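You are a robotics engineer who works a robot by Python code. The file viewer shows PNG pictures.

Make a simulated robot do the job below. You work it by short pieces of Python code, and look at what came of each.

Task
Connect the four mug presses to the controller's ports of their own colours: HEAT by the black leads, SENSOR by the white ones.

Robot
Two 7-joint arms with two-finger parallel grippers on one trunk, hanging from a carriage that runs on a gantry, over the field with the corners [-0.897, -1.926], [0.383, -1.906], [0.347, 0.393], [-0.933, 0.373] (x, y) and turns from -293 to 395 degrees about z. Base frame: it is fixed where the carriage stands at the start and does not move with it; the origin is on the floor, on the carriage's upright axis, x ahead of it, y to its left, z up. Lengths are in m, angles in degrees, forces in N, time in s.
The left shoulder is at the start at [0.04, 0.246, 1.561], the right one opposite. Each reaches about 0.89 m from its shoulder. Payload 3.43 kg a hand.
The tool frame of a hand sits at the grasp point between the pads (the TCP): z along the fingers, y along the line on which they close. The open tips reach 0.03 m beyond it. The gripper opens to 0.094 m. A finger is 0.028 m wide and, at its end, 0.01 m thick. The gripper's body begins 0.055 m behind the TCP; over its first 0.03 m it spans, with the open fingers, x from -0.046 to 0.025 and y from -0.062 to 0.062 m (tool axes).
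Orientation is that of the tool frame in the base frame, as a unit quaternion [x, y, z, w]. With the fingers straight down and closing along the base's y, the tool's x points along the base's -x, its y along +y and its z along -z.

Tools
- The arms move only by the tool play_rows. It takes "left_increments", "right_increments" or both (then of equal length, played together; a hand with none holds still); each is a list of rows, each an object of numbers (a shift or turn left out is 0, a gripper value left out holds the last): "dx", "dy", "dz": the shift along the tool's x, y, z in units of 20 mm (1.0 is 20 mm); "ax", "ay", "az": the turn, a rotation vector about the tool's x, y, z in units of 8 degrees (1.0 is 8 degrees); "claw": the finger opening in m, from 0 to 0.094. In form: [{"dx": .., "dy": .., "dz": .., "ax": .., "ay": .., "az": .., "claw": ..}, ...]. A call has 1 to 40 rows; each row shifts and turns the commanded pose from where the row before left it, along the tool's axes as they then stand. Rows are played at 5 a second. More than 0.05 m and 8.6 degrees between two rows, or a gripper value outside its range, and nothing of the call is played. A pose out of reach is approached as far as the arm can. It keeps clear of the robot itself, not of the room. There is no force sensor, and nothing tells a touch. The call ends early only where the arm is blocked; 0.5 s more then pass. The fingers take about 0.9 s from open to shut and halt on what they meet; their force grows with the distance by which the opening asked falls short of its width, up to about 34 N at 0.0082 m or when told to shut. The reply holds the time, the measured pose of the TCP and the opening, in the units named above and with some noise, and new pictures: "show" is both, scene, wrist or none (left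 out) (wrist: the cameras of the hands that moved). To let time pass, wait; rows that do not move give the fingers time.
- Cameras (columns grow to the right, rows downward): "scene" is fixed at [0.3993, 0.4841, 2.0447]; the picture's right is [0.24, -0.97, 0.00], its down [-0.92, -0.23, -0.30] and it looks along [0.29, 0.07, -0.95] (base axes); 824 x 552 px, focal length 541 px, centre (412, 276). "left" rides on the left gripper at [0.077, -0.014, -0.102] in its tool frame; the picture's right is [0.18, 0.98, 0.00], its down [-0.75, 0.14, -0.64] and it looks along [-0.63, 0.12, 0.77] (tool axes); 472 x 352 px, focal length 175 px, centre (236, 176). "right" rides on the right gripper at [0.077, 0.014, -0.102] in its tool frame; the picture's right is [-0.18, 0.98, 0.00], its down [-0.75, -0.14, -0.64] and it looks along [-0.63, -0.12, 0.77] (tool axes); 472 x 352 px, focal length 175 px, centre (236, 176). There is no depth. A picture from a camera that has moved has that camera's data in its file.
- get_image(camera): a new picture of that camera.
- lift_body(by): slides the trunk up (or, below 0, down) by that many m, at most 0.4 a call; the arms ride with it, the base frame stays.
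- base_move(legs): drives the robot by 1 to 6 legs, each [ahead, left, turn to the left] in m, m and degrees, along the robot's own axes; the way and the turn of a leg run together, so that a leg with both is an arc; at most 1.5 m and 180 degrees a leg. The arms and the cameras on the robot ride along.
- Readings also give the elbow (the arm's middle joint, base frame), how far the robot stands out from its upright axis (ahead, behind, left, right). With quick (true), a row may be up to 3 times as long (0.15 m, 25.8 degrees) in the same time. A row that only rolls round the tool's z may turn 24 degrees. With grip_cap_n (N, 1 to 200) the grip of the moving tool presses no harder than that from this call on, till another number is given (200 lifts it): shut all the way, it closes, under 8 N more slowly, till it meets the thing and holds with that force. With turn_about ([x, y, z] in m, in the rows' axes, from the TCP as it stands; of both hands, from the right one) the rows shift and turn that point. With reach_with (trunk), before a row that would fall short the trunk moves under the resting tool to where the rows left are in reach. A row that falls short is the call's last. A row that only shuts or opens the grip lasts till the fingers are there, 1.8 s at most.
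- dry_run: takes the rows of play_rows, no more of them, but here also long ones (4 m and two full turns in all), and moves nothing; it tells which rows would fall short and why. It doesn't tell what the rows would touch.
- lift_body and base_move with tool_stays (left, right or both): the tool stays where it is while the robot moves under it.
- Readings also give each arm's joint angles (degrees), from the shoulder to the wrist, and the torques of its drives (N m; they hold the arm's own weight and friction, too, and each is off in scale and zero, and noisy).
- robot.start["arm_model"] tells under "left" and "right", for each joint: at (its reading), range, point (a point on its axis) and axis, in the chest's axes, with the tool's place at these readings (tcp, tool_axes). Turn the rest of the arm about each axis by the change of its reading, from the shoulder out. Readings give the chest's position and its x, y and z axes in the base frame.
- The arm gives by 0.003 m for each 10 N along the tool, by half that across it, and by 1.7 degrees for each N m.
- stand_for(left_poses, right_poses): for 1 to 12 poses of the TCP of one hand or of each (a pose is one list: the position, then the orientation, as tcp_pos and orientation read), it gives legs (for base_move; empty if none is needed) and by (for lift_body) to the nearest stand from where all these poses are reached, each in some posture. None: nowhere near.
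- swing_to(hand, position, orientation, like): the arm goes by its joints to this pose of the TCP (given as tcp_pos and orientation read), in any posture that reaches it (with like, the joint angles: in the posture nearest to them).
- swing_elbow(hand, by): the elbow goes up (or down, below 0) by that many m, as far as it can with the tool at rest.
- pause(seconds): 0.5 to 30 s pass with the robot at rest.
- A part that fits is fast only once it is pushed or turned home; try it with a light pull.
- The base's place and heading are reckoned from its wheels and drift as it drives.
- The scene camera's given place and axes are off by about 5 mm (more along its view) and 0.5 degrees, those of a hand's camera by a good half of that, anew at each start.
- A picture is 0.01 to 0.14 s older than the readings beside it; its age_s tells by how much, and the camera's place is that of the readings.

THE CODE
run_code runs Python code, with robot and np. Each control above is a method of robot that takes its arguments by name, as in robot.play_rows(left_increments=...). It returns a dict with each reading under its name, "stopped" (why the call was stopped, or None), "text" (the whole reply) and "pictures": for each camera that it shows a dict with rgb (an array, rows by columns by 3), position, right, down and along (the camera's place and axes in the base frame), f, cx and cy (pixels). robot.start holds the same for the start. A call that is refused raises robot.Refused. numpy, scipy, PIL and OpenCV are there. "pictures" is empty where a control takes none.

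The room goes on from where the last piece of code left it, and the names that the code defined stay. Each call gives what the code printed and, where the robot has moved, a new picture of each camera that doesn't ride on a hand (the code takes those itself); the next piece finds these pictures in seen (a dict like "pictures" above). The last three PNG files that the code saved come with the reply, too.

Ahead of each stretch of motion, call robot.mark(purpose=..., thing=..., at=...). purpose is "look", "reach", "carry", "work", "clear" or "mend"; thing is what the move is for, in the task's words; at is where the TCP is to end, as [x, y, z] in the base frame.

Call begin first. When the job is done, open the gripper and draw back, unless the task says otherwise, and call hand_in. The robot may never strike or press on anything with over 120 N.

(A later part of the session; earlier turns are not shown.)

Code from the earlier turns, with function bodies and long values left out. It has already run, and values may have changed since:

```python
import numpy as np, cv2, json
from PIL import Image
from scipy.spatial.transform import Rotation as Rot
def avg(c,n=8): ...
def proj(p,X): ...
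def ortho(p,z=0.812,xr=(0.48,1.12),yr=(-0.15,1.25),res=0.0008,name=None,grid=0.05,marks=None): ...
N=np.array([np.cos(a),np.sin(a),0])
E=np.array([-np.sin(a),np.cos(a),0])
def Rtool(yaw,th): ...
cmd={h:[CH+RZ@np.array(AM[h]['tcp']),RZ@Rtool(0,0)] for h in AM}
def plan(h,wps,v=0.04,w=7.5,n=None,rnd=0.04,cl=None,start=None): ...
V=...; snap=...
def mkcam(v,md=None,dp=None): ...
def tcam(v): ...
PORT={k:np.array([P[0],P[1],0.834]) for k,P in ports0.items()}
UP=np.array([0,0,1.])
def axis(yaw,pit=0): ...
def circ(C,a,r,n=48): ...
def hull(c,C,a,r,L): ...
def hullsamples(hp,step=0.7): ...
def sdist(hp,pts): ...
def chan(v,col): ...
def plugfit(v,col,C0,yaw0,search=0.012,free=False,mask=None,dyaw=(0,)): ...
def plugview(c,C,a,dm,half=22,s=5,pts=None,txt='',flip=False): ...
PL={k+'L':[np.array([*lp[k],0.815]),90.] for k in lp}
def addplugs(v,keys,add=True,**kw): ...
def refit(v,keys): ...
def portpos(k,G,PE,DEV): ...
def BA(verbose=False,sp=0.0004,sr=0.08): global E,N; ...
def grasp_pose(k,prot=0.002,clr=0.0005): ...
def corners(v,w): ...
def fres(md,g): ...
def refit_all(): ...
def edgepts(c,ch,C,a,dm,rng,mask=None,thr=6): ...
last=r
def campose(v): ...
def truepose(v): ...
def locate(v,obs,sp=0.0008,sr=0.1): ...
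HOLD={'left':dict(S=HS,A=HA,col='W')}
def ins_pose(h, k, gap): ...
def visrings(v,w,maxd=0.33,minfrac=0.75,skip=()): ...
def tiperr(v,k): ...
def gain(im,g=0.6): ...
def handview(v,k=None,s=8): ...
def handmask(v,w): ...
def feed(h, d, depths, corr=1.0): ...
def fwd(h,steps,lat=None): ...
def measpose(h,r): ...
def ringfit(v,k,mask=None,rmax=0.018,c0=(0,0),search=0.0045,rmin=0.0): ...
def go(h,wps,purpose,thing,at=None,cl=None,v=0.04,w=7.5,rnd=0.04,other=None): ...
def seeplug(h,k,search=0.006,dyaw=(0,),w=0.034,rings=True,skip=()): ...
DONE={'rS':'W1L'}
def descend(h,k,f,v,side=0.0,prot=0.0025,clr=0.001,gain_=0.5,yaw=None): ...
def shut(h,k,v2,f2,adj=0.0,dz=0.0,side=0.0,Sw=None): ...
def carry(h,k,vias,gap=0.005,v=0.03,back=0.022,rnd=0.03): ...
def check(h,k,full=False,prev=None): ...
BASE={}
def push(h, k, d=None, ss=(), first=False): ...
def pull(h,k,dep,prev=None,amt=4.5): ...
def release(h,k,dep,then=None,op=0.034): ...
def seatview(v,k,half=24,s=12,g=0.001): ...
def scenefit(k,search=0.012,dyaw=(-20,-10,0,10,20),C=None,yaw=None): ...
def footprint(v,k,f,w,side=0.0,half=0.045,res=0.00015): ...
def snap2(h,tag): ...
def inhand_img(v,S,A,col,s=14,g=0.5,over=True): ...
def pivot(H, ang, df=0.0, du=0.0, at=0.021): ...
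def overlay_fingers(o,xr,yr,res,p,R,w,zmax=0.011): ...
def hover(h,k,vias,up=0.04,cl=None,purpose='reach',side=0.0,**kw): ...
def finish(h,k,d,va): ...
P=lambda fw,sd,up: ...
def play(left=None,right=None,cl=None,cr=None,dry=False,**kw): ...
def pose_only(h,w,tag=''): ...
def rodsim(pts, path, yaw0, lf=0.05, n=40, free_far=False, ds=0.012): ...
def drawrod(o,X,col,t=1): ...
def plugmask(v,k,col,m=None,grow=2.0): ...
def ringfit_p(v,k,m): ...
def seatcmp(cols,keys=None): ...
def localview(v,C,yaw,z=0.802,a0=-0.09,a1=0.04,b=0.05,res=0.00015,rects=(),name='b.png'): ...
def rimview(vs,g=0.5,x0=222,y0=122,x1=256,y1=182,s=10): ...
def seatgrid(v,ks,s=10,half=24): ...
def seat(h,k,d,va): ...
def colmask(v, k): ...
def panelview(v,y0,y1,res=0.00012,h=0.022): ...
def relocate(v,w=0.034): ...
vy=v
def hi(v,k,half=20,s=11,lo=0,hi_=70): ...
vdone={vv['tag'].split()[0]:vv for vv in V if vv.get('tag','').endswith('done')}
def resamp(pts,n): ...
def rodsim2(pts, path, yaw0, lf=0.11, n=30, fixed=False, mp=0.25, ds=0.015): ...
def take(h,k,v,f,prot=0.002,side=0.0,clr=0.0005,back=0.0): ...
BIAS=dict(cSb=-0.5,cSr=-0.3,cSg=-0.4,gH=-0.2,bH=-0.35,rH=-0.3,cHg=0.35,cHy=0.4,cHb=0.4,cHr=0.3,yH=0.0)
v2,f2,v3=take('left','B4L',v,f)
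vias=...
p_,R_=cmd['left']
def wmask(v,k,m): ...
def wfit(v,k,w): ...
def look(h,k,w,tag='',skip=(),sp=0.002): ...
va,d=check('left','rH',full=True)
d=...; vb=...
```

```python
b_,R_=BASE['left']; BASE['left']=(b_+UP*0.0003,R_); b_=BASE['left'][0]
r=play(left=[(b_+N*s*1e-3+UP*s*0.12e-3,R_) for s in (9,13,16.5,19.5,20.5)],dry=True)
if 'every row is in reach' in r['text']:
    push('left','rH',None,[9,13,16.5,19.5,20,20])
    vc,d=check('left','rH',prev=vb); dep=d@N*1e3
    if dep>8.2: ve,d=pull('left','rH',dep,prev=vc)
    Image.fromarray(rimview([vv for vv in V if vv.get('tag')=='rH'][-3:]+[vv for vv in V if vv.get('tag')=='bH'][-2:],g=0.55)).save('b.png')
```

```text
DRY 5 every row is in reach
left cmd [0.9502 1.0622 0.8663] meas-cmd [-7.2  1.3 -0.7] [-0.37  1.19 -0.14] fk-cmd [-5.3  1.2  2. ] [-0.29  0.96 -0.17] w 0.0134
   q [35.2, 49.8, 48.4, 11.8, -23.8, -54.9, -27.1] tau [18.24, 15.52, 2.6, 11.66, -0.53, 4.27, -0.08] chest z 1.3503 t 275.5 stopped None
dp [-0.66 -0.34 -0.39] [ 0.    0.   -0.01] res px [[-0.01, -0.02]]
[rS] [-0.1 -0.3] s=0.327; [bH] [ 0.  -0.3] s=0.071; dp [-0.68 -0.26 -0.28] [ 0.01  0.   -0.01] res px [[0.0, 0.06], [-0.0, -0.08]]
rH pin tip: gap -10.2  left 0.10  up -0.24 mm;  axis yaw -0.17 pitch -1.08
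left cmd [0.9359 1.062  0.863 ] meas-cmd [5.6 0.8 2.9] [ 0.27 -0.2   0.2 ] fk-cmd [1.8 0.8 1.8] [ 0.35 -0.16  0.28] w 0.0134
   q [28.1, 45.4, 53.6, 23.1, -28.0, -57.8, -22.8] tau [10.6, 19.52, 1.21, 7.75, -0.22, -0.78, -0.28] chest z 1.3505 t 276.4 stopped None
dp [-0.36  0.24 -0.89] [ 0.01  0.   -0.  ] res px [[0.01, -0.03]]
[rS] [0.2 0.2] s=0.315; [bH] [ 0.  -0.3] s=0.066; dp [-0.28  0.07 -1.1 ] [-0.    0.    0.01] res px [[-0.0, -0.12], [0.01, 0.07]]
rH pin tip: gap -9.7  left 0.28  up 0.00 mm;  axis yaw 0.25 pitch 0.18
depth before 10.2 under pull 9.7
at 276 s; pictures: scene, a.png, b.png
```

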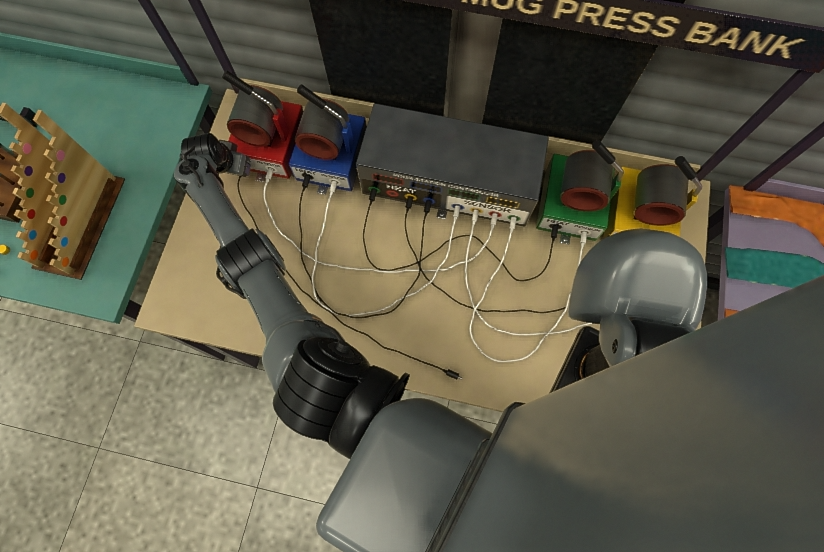

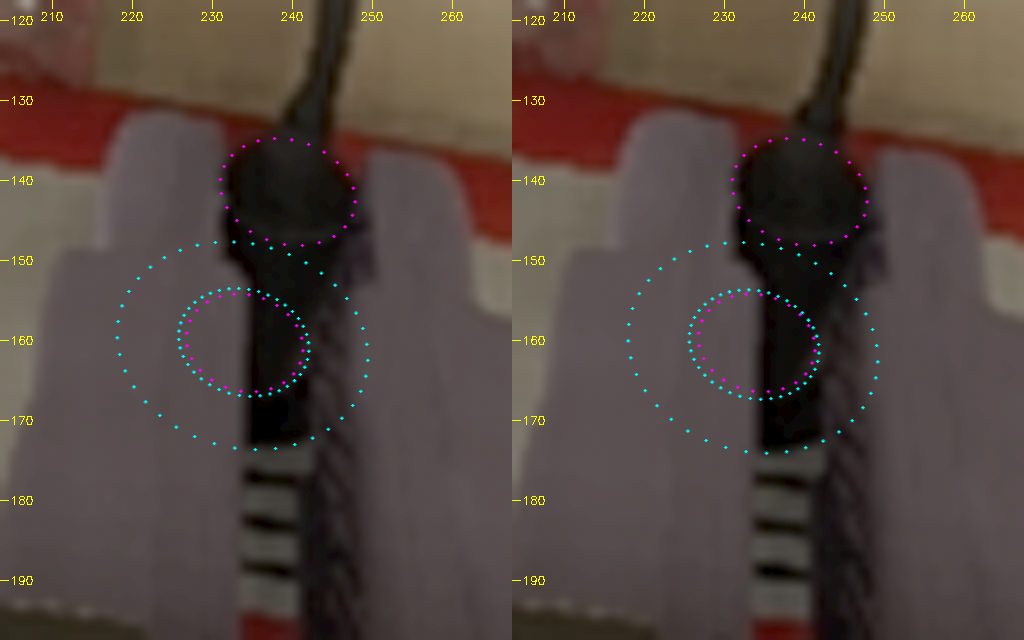

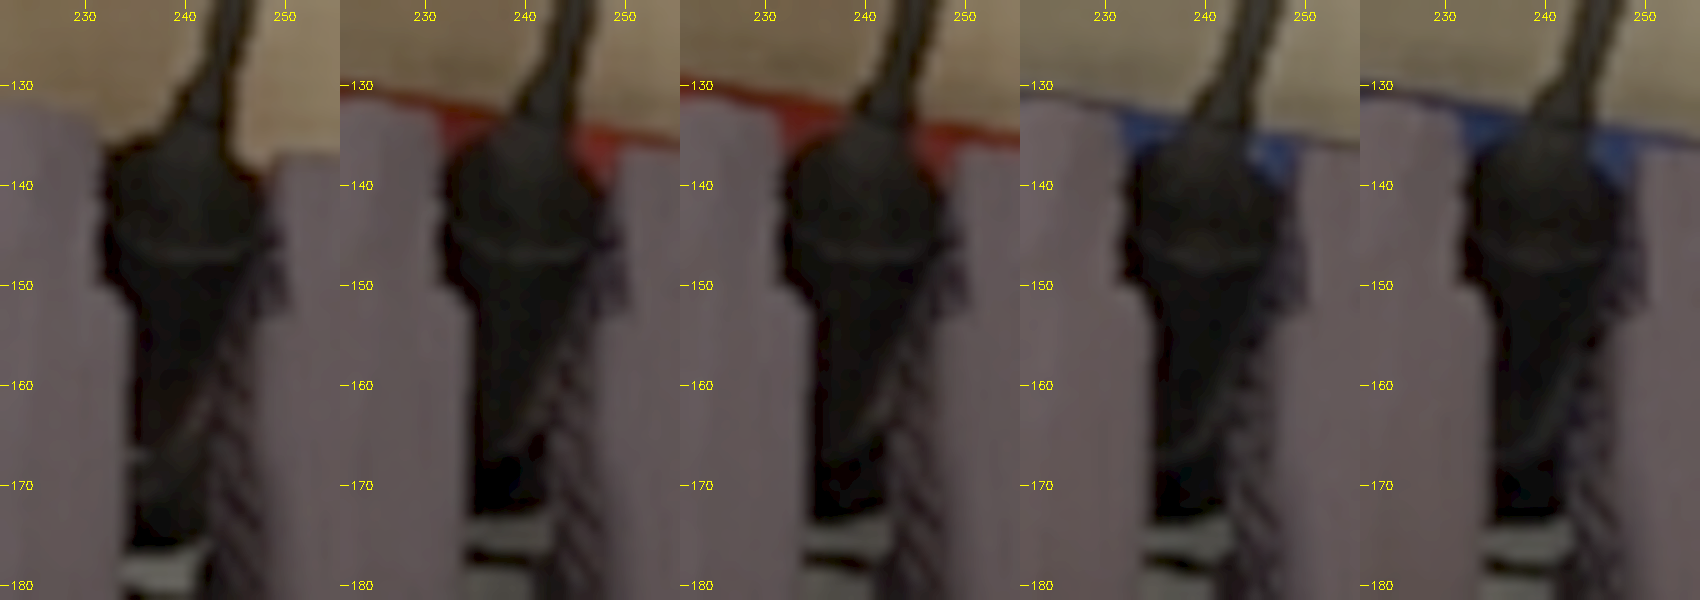

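```python
v=release('left','rH',dep)
S1=avg('scene',6); S1['h']='scene'
base=ortho(mkcam(S1),z=0.803,name='a.png')
c_=mkcam(S1); dd=c_['along']+(452-c_['cx'])/c_['f']*c_['right']+(374-c_['cy'])/c_['f']*c_['down']; C0=c_['position']+dd*(0.8068-c_['position'][2])/dd[2]; print(C0)
S=scenefit('B4R',search=0.008,C=C0,yaw=-105.0)
g=grasp_pose('B4R'); hv=(g[0]-axis(PL['B4R'][1])*0.008+UP*0.04,g[1])
via=[(np.array([0.84,0.99,0.915]),Rtool(-6,20)),(np.array([0.64,0.58,0.908]),Rtool(-82,20))]
pl=plan('left',via+[hv]); pl2=plan('left',[g],v=0.02,start=hv)
cv=[(g[0]+np.array([0.012,0.002,0.026]),Rtool(PL['B4R'][1]+3,20)),(np.array([0.72,0.47,0.872]),Rtool(-60,20)),(np.array([0.83,0.62,0.875]),Rtool(-15,20)),(np.array([0.87,0.678,0.872]),Rtool(-2,20)),ins_pose('left','cHr',0.015),ins_pose('left','cHr',-0.012)]
pl3=plan('left',cv,v=0.048,w=8.3,start=g); print(len(pl),len(pl2),len(pl3))
r=play(left=(pl+pl2[1::2]+pl3)[:40],dry=True)
```

```text
left cmd [0.9104 1.0616 0.8939] meas-cmd [-0.4  1.2  2.1] [ 0.2  -0.07 -0.04] fk-cmd [-1.4  1.5  0.7] [ 0.28 -0.06  0.02] w 0.0334
   q [19.9, 40.5, 62.3, 41.4, -42.3, -67.7, -11.3] tau [10.46, 18.68, 1.13, 8.14, -0.13, 0.45, -0.19] chest z 1.349 t 278.3 stopped None
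[0.5788 0.4413 0.8068]
B4R was [0.5692 0.0681 0.8068] -88.0 scene [0.5791 0.4412 0.8068] -100.1 rms 0.13 n 41
19 4 16
DRY 37 every row is in reach
at 278 s; pictures: scene, c.png, a.png, b.png
```

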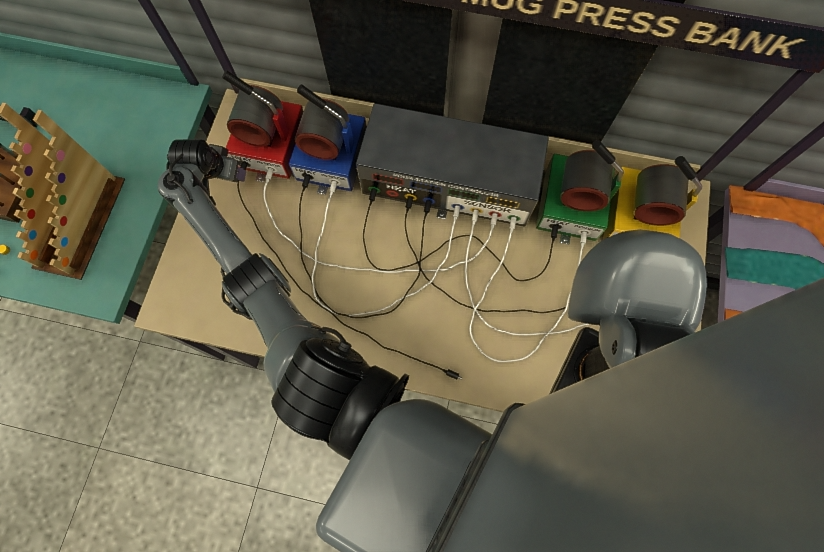

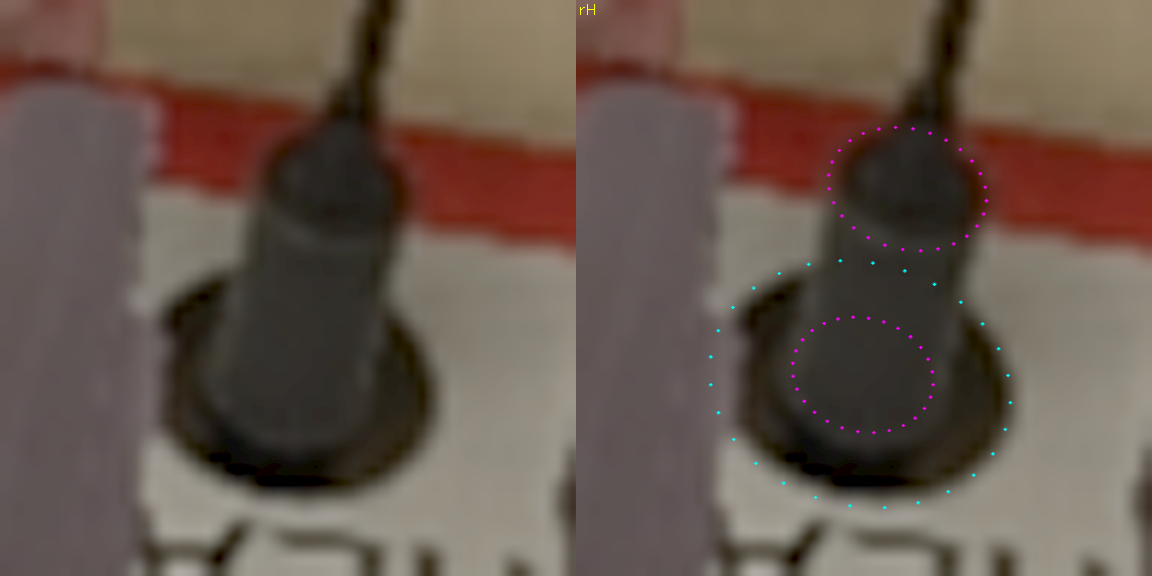

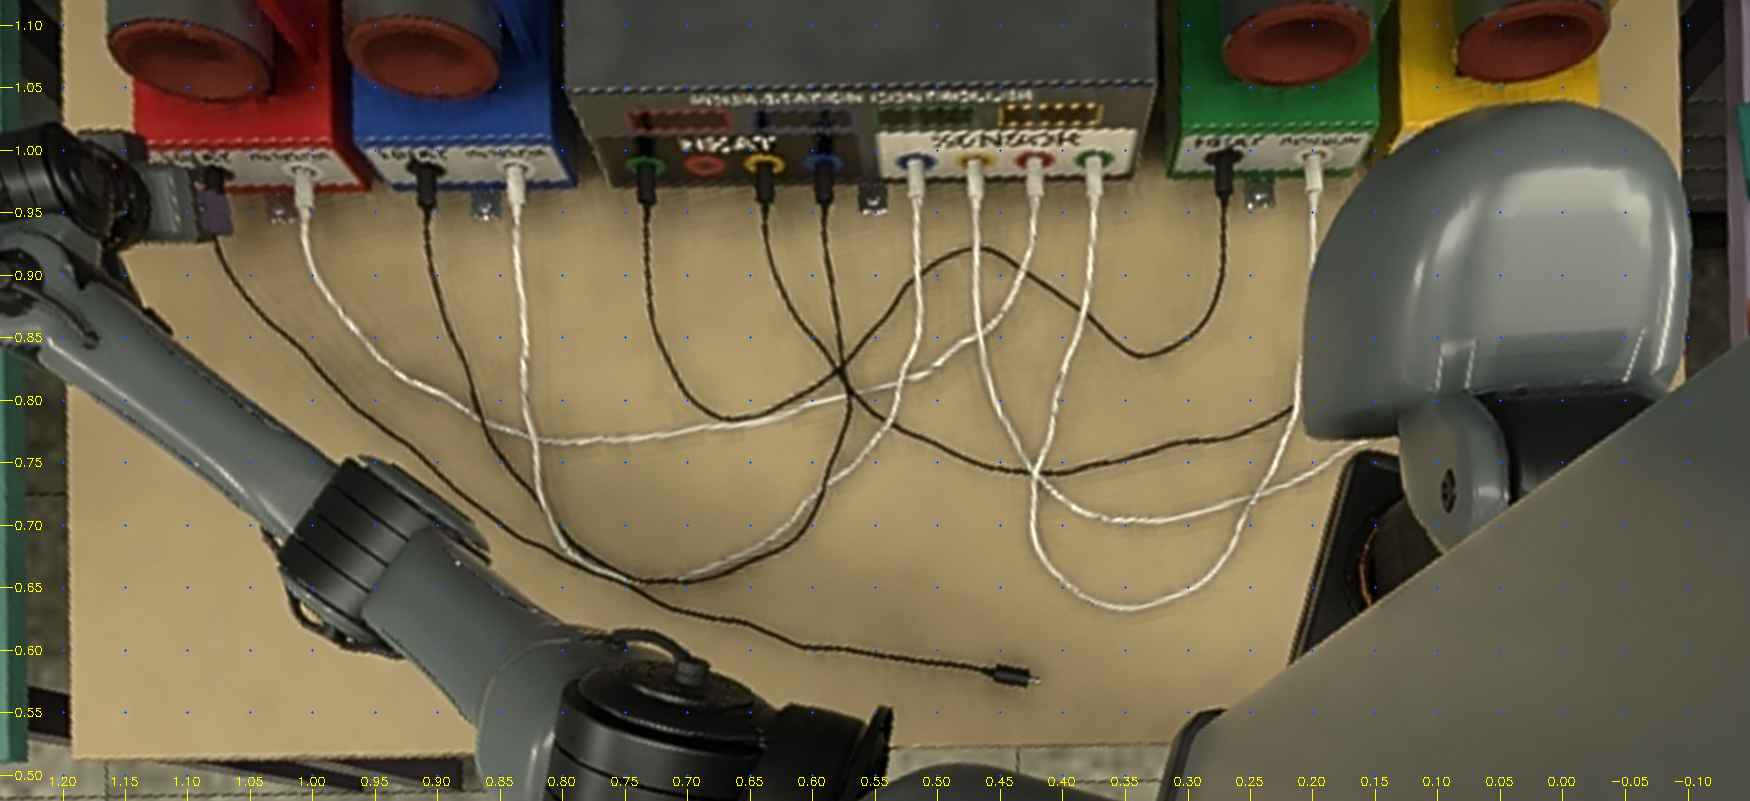

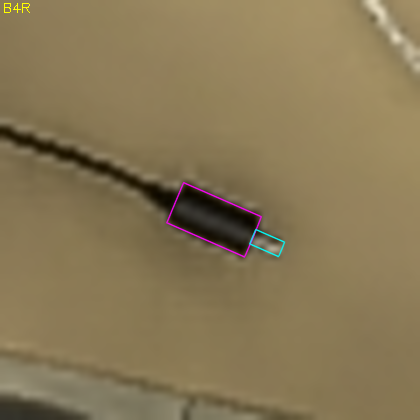

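```python
v,f=hover('left','B4R',via,search=0.005,dyaw=(-4,0,4))
```

```text
DRY 19 every row is in reach
left cmd [0.5826 0.4607 0.8733] meas-cmd [ 2.   0.3 -0.1] [ 0.03 -0.17 -0.13] fk-cmd [-0.1 -1.   0.6] [ 0.02 -0.16 -0.08] w 0.0334
   q [-4.3, 44.3, -36.6, 128.6, -72.0, -46.3, 41.7] tau [5.61, 5.5, 4.79, 7.39, 0.23, 0.4, -0.13] chest z 1.3516 t 284.1 stopped None
B4R was [0.5791 0.4412 0.8068] -100.1 now [0.5789 0.4395 0.8068] -100.4 rms 0.14 n 85
true-cmd [ 0.  -1.   0.5] tip clearance 41.0
at 284 s; pictures: scene, a.png, b.png
```

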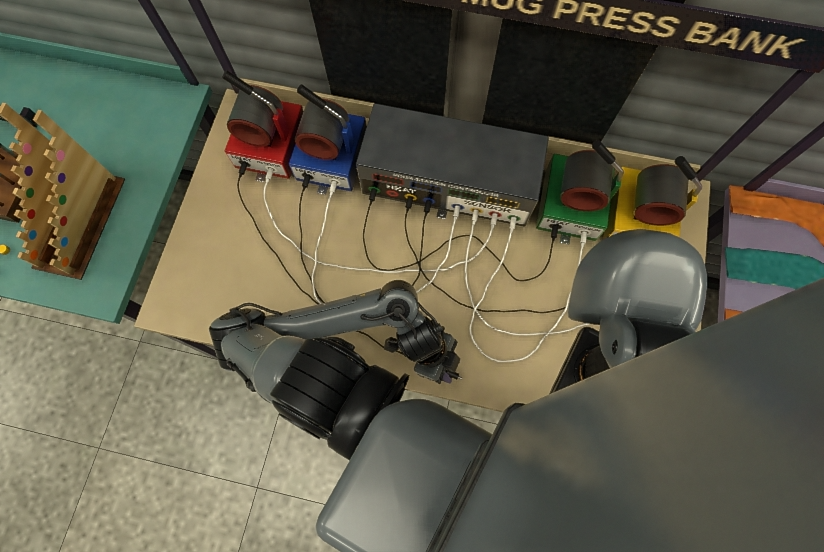

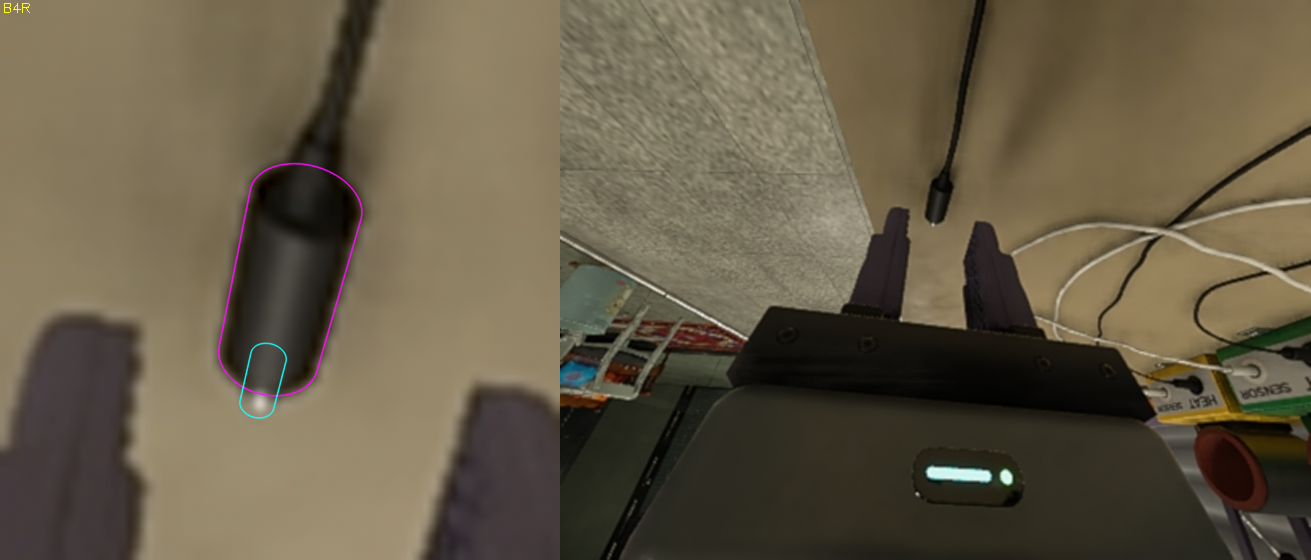

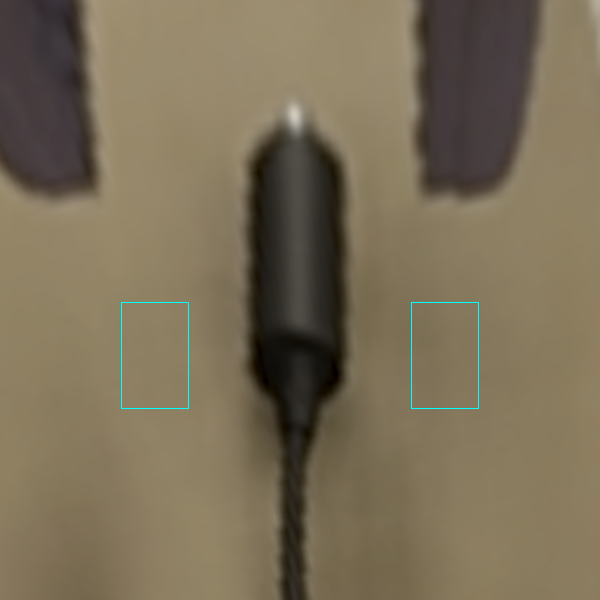

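```python
v2,f2,v3=take('left','B4R',v,f)
print(v3 is not None, last['left_grip_width'])
if v3 is not None: Image.fromarray(rimview([v3]+[vv for vv in V if vv.get('tag') in ('B3L shut','B2L shut','B4L shut')],g=0.7)).save('b.png')
```

```text
DRY 4 every row is in reach
left cmd [0.581  0.4518 0.833 ] meas-cmd [2.1 2.1 1.2] [ 0.03 -0.14  0.25] fk-cmd [0.8 0.3 0.5] [ 0.11 -0.1   0.17] w 0.0334
   q [-7.0, 42.0, -38.2, 121.5, -62.0, -47.6, 29.5] tau [4.45, 4.15, 4.04, 7.92, 0.28, 0.28, -0.22] chest z 1.3516 t 285.2 stopped None
B4R was [0.5789 0.4395 0.8068] -100.4 now [0.5788 0.4406 0.8068] -100.3 rms 0.11 n 92
true-cmd [0.7 0.5 0.7] tip clearance 0.9
low minus hover along axis -1.0
protrusion 2.2 side -0.8
left cmd [0.581  0.4518 0.8322] meas-cmd [1.8 2.4 1.9] [-0.04 -0.05  0.24] fk-cmd [0.6 0.3 1.5] [-0.03 -0.12  0.25] w 0.0128
   q [-7.2, 42.1, -38.1, 121.6, -61.7, -47.5, 29.3] tau [5.46, 4.54, 4.62, 7.03, 0.15, 0.27, -0.11] chest z 1.3516 t 286.2 stopped None
shoulder in tool [-0.015   0.      0.0342] lean 20.02 protrusion 2.3 clearance 1.0
True 0.0128
at 286 s; pictures: scene, a.png, b.png
```

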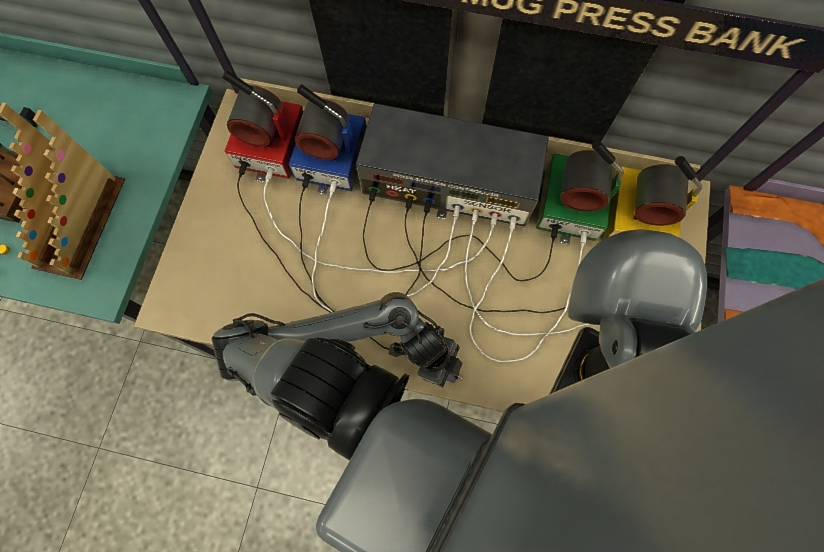

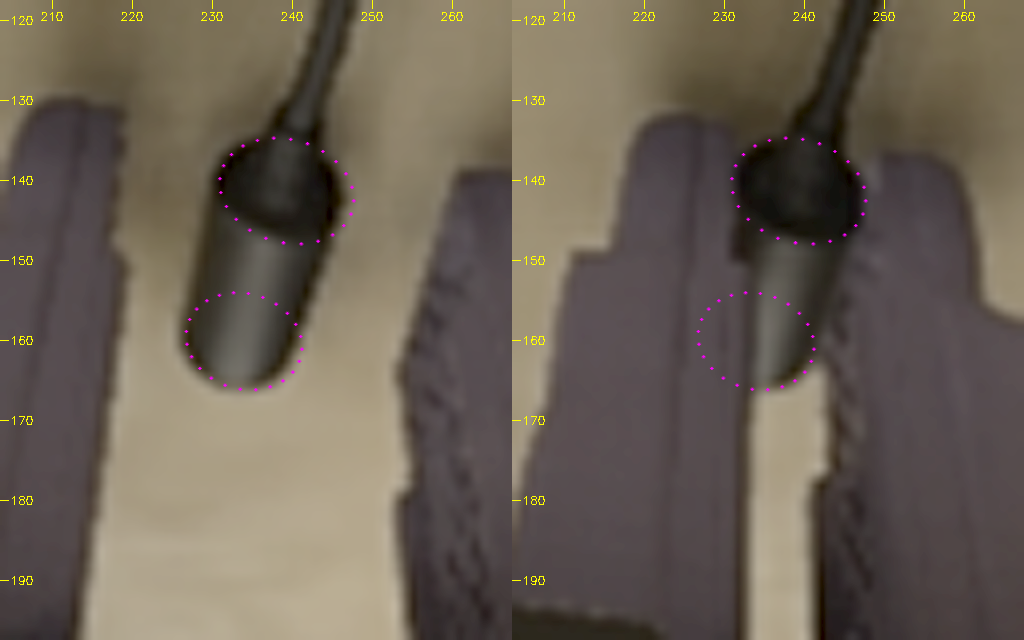

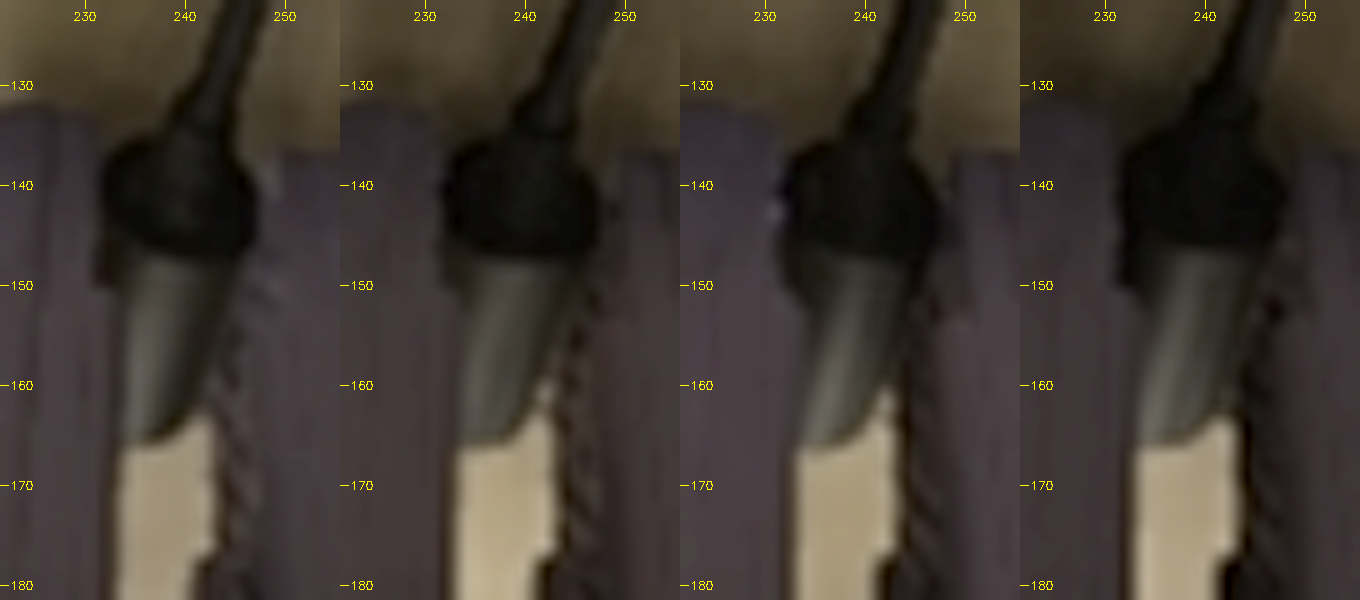

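```python
H=HOLD['left']; H['S']=np.array([-0.0147,0,0.0336])
vias=[(np.array([0.592,0.452,0.857]),Rtool(-97,20)),(np.array([0.715,0.485,0.874]),Rtool(-62,20)),(np.array([0.82,0.615,0.877]),Rtool(-18,20)),(np.array([0.868,0.677,0.874]),Rtool(-2,20))]
va,d=carry('left','cHr',vias,rnd=0.05)
Image.fromarray(rimview([v3,va,[vv for vv in V if vv.get('tag')=='cHg'][0]],g=0.55)).save('b.png')
Image.fromarray(panelview(va,0.565,0.75)).save('c.png')
```

```text
DRY 19 every row is in reach
left cmd [0.9309 0.6798 0.8652] meas-cmd [2.7 1.7 1.3] [-0.16 -0.02  0.01] fk-cmd [0.9 0.7 2. ] [-0.23 -0.01 -0.08] w 0.0128
   q [9.7, 44.3, -10.2, 87.1, -61.7, -48.8, 90.7] tau [14.0, 10.86, 7.88, 5.96, 0.6, -0.11, -0.24] chest z 1.3516 t 290.3 stopped None
dp [-0.86  0.49 -1.05] [ 0.03  0.   -0.02] res px [[0.04, 0.18], [-0.06, 0.03], [0.04, -0.25]]
[bS] [ 0.4 -0.1] s=0.333; [cHy] [-0.1  0.2] s=0.066; [cHb] [0.1 0.4] s=0.246; [cSb] [ 0.1 -0.2] s=0.052; dp [-0.7   0.39 -1.2 ] [ 0.03  0.   -0.03] res px [[-0.05, -0.01], [0.12, 0.22], [-0.06, 0.01], [0.0, -0.25]]
cHr pin tip: gap 4.7  left 0.95  up 0.60 mm;  axis yaw -0.07 pitch 0.01
at 290 s; pictures: scene, a.png, b.png, c.png
```

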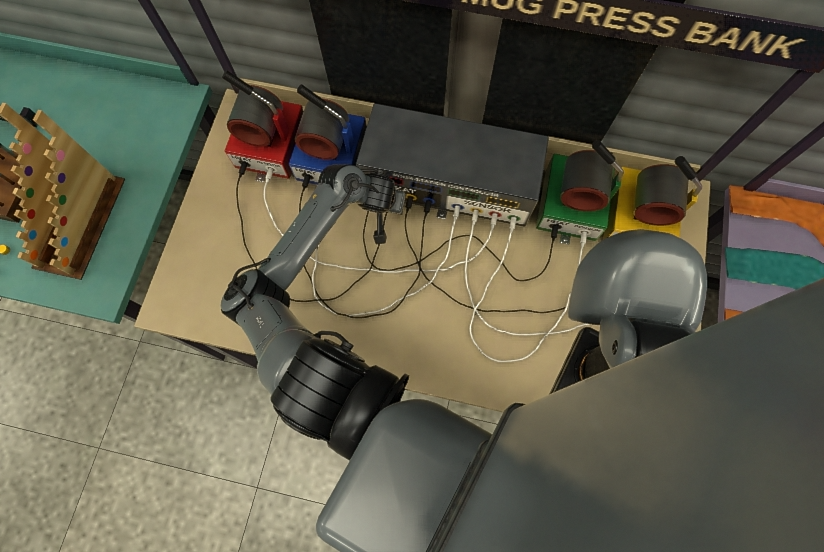

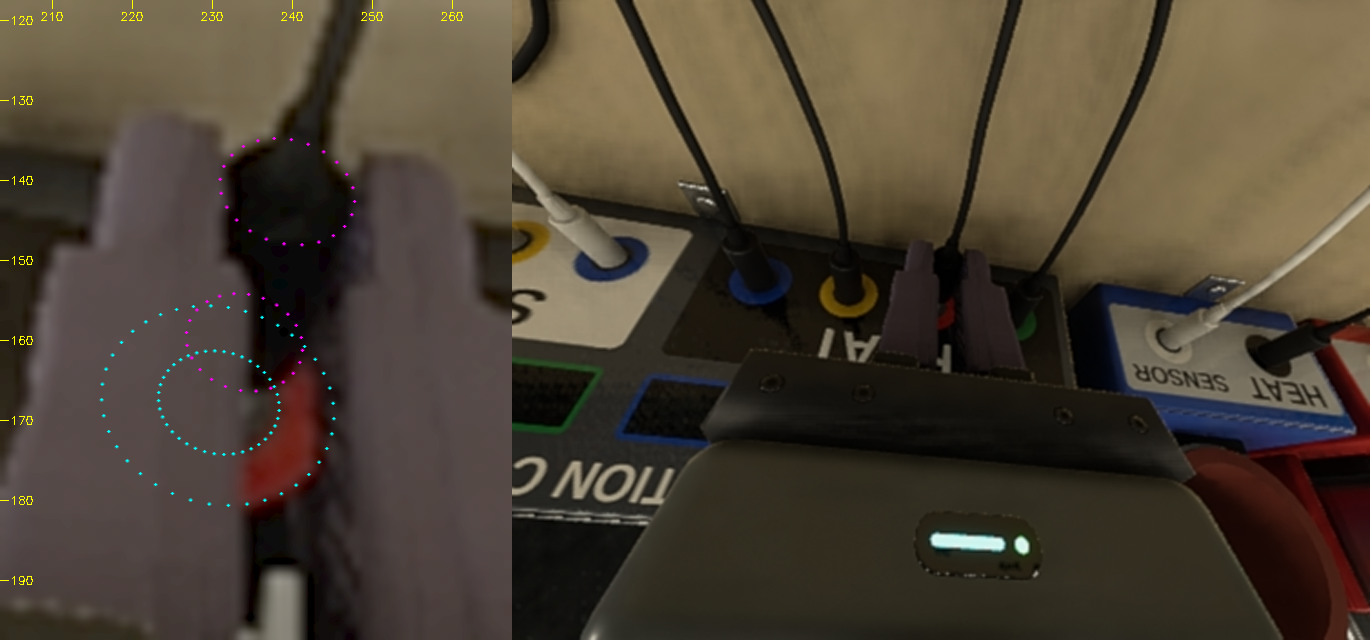

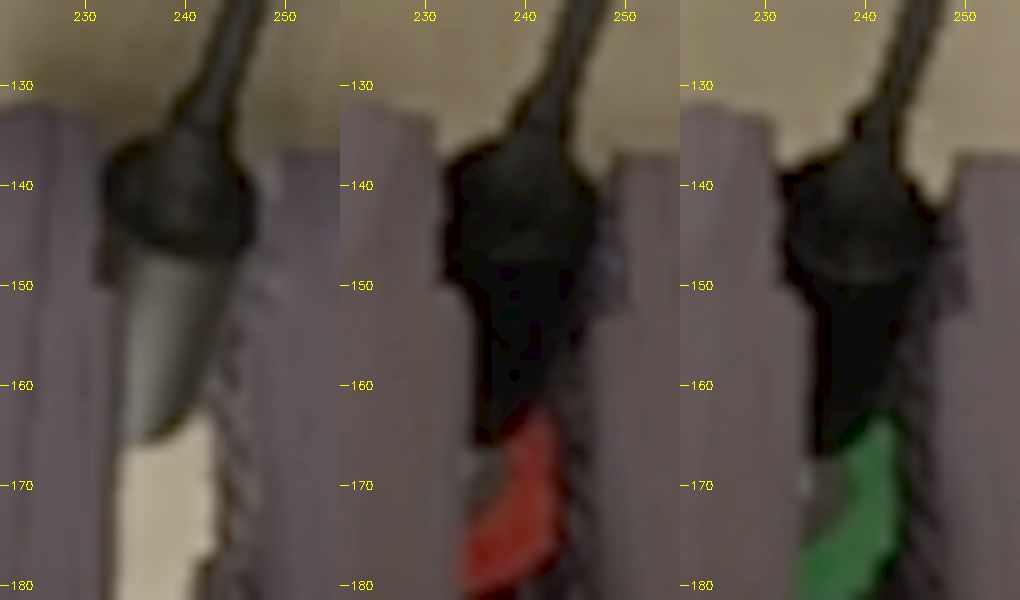

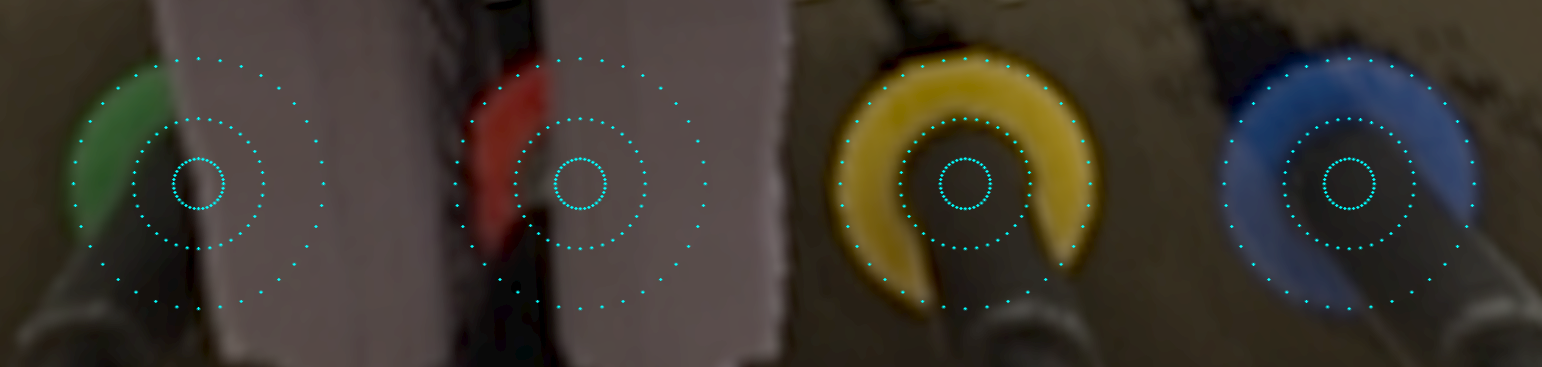

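```python
d=d-UP*0.0005
ve,dep,ok=finish('left','cHr',d,va)
print(dep,ok)
Image.fromarray(rimview([vv for vv in V if vv.get('tag')=='cHr'][-4:]+[[vv for vv in V if vv.get('tag')=='cHy'][-1]],g=0.55)).save('b.png')
```

```text
left cmd [0.9406 0.679  0.8654] meas-cmd [0.4 1.1 0.7] [-0.22  0.32 -0.35] fk-cmd [-0.7  1.4  1.6] [-0.04  0.3  -0.12] w 0.0128
   q [11.6, 43.7, -10.8, 85.0, -62.0, -49.0, 89.8] tau [16.33, 10.9, 8.67, 6.41, 1.34, -0.02, -0.18] chest z 1.3516 t 291.4 stopped None
dp [-0.92  0.07 -1.02] [ 0.02  0.   -0.01] res px [[0.0, 0.06], [0.01, -0.1]]
[bS] [-0.1 -0.1] s=0.244; [cHy] [-0.   0.3] s=0.098; [cHb] [0.2 0.4] s=0.265; [cSb] [ 0.1 -0.3] s=0.064; dp [-0.95  0.08 -1.02] [ 0.02  0.   -0.01] res px [[0.01, 0.01], [-0.02, 0.07], [0.02, -0.11]]
cHr pin tip: gap -2.7  left -0.03  up 0.31 mm;  axis yaw -0.25 pitch -0.32
left cmd [0.9561 0.6792 0.8676] meas-cmd [-8.3  1.7 -2.2] [ 0.21  1.27 -0.16] fk-cmd [-6.   0.8  0. ] [ 0.13  1.14 -0.24] w 0.0128
   q [14.5, 42.8, -11.5, 81.9, -63.3, -49.3, 89.0] tau [22.47, 11.16, 11.45, 7.29, 4.09, 0.31, -0.19] chest z 1.3514 t 292.7 stopped None
dp [-0.57  0.3   0.41] [ 0.01  0.   -0.02] res px [[0.03, 0.14], [-0.01, -0.13]]
[bS] [ 1.4 -0. ] s=0.282; [cHy] [-0.1  0.2] s=0.133; [cHb] [0.2 0.4] s=0.334; [cSb] [ 0.1 -0.4] s=0.063; dp [-0.   -0.04 -0.01] [-0.02 -0.   -0.06] res px [[-0.16, -0.05], [0.31, 0.19], [-0.16, -0.13]]
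cHr pin tip: gap -9.8  left -0.24  up -0.57 mm;  axis yaw -0.26 pitch -1.20
left cmd [0.9409 0.679  0.8642] meas-cmd [4.8 1.8 1.5] [-0.02 -0.26 -0.08] fk-cmd [3.1 1.7 0. ] [ 0.03 -0.37  0.17] w 0.0128
   q [11.7, 43.6, -11.2, 84.5, -60.2, -49.0, 88.7] tau [12.71, 11.19, 7.13, 6.91, -0.66, 0.18, -0.21] chest z 1.3506 t 293.6 stopped None
dp [ 1.03 -0.25  0.5 ] [ 0.01 -0.   -0.  ] res px [[-0.06, 0.12], [0.04, -0.08]]
[bS] [ 1.  -0.3] s=0.263; [cHy] [0.  0.2] s=0.136; [cHb] [0.2 0.3] s=0.320; [cSb] [ 0.  -0.3] s=0.066; dp [ 1.43 -0.45  0.29] [ 0.02 -0.   -0.04] res px [[-0.1, 0.06], [0.1, 0.13], [-0.03, -0.13]]
cHr pin tip: gap -9.7  left -0.01  up -0.04 mm;  axis yaw 0.00 pitch 0.32
depth before 9.8 under pull 9.7
9.813985341148491 True
at 294 s; pictures: scene, a.png, b.png
```

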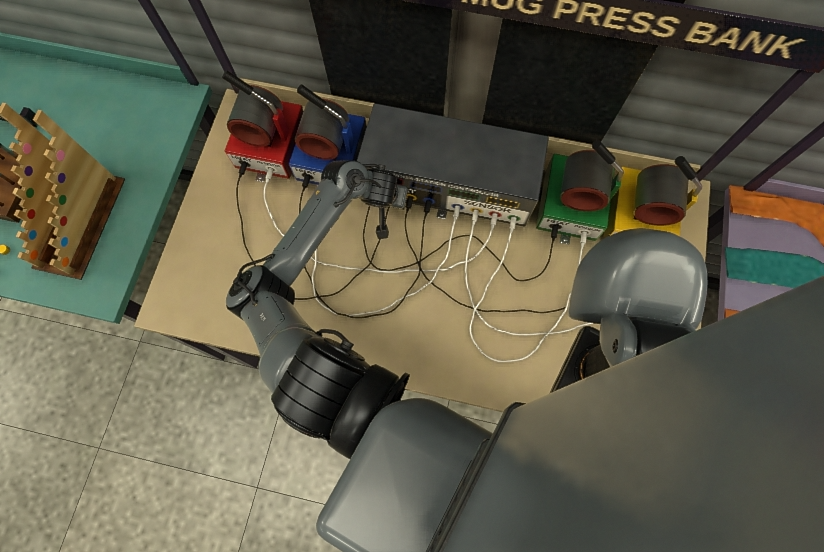

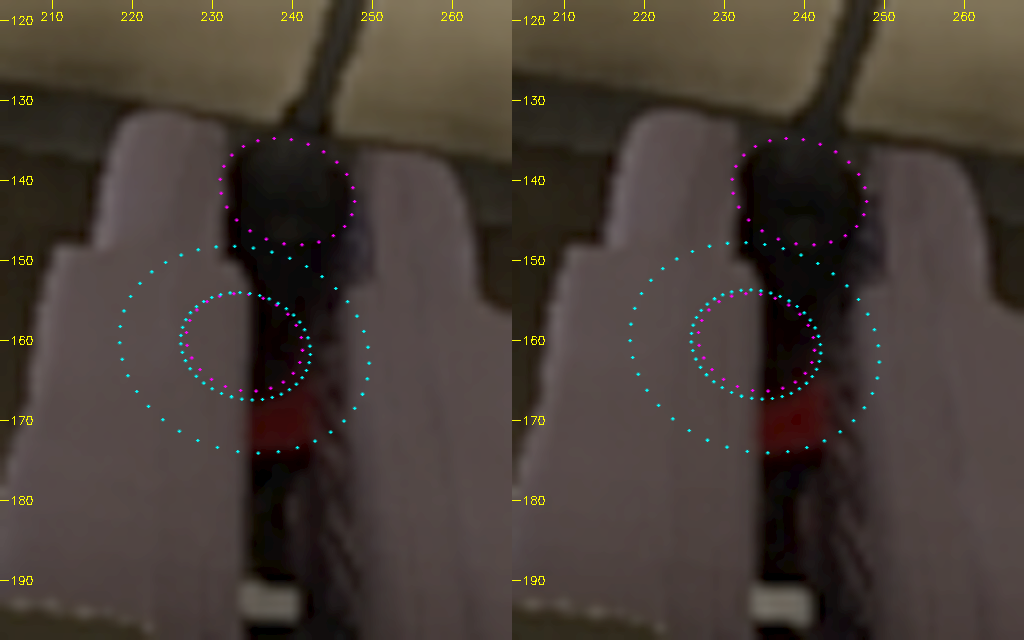

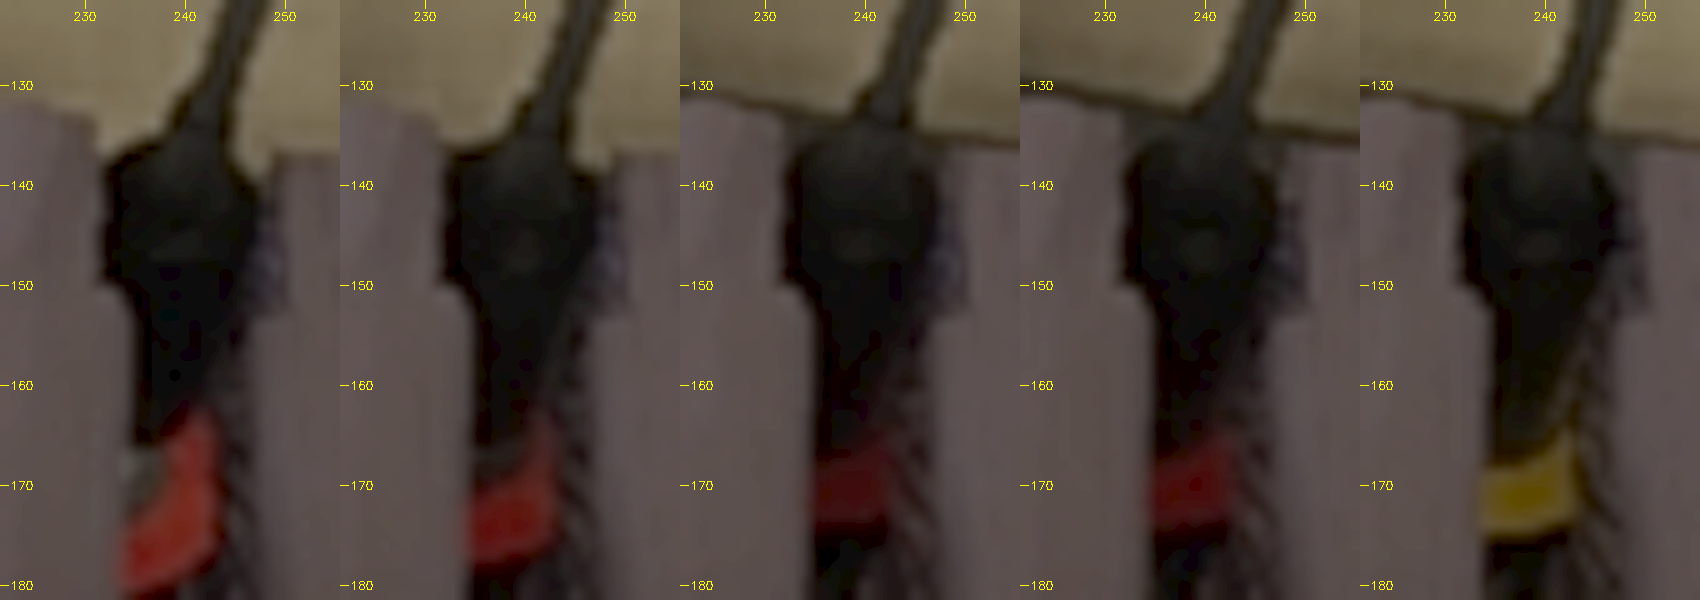

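```python
v=release('left','cHr',dep); relocate(v)
Image.fromarray(np.hstack([hi(v,k_) for k_ in ('cHb','cHy','cHr')]+[hi(vy,'cHy')])).save('b.png')
Image.fromarray(cv2.resize(v['rgb'],(1180,880),interpolation=cv2.INTER_CUBIC)).save('a.png')
print(DONE,len(DONE))
fin=[(np.array([0.84,0.70,0.96]),Rtool(0,20)),(np.array([0.64,0.92,1.08]),Rtool(-15,15))]
r=play(left=plan('left',fin),dry=True)
```

```text
left cmd [0.9154 0.6786 0.8951] meas-cmd [0.3 0.5 1.4] [-0.07 -0.01  0.14] fk-cmd [ 0.  -0.3  1.2] [-0.12 -0.07  0.11] w 0.0343
   q [8.0, 45.4, -6.6, 93.8, -70.2, -50.3, 98.9] tau [13.12, 11.07, 7.92, 5.11, 0.44, -0.07, -0.13] chest z 1.3509 t 295.3 stopped None
cHr [-0.1  1.1]; cHb [-0.2  1.5]; cSb [0.  0.4]; dp [-0.4   0.24 -0.68] [-0.02  0.    0.01] res px [[-0.1, -0.09], [0.3, -0.32], [-0.17, 0.34]]
{'rS': 'W1L', 'cHg': 'B1L', 'cSr': 'W1R', 'gH': 'B1R', 'cSy': 'W3L', 'cSb': 'W2R', 'cHb': 'B3R', 'bH': 'B3L', 'yH': 'B2R', 'yS': 'W3R', 'cHy': 'B2L', 'bS': 'W2L', 'gS': 'W4R', 'cSg': 'W4L', 'rH': 'B4L', 'cHr': 'B4R'} 16
DRY 12 every row is in reach
at 295 s; pictures: scene, c.png, b.png, a.png
```

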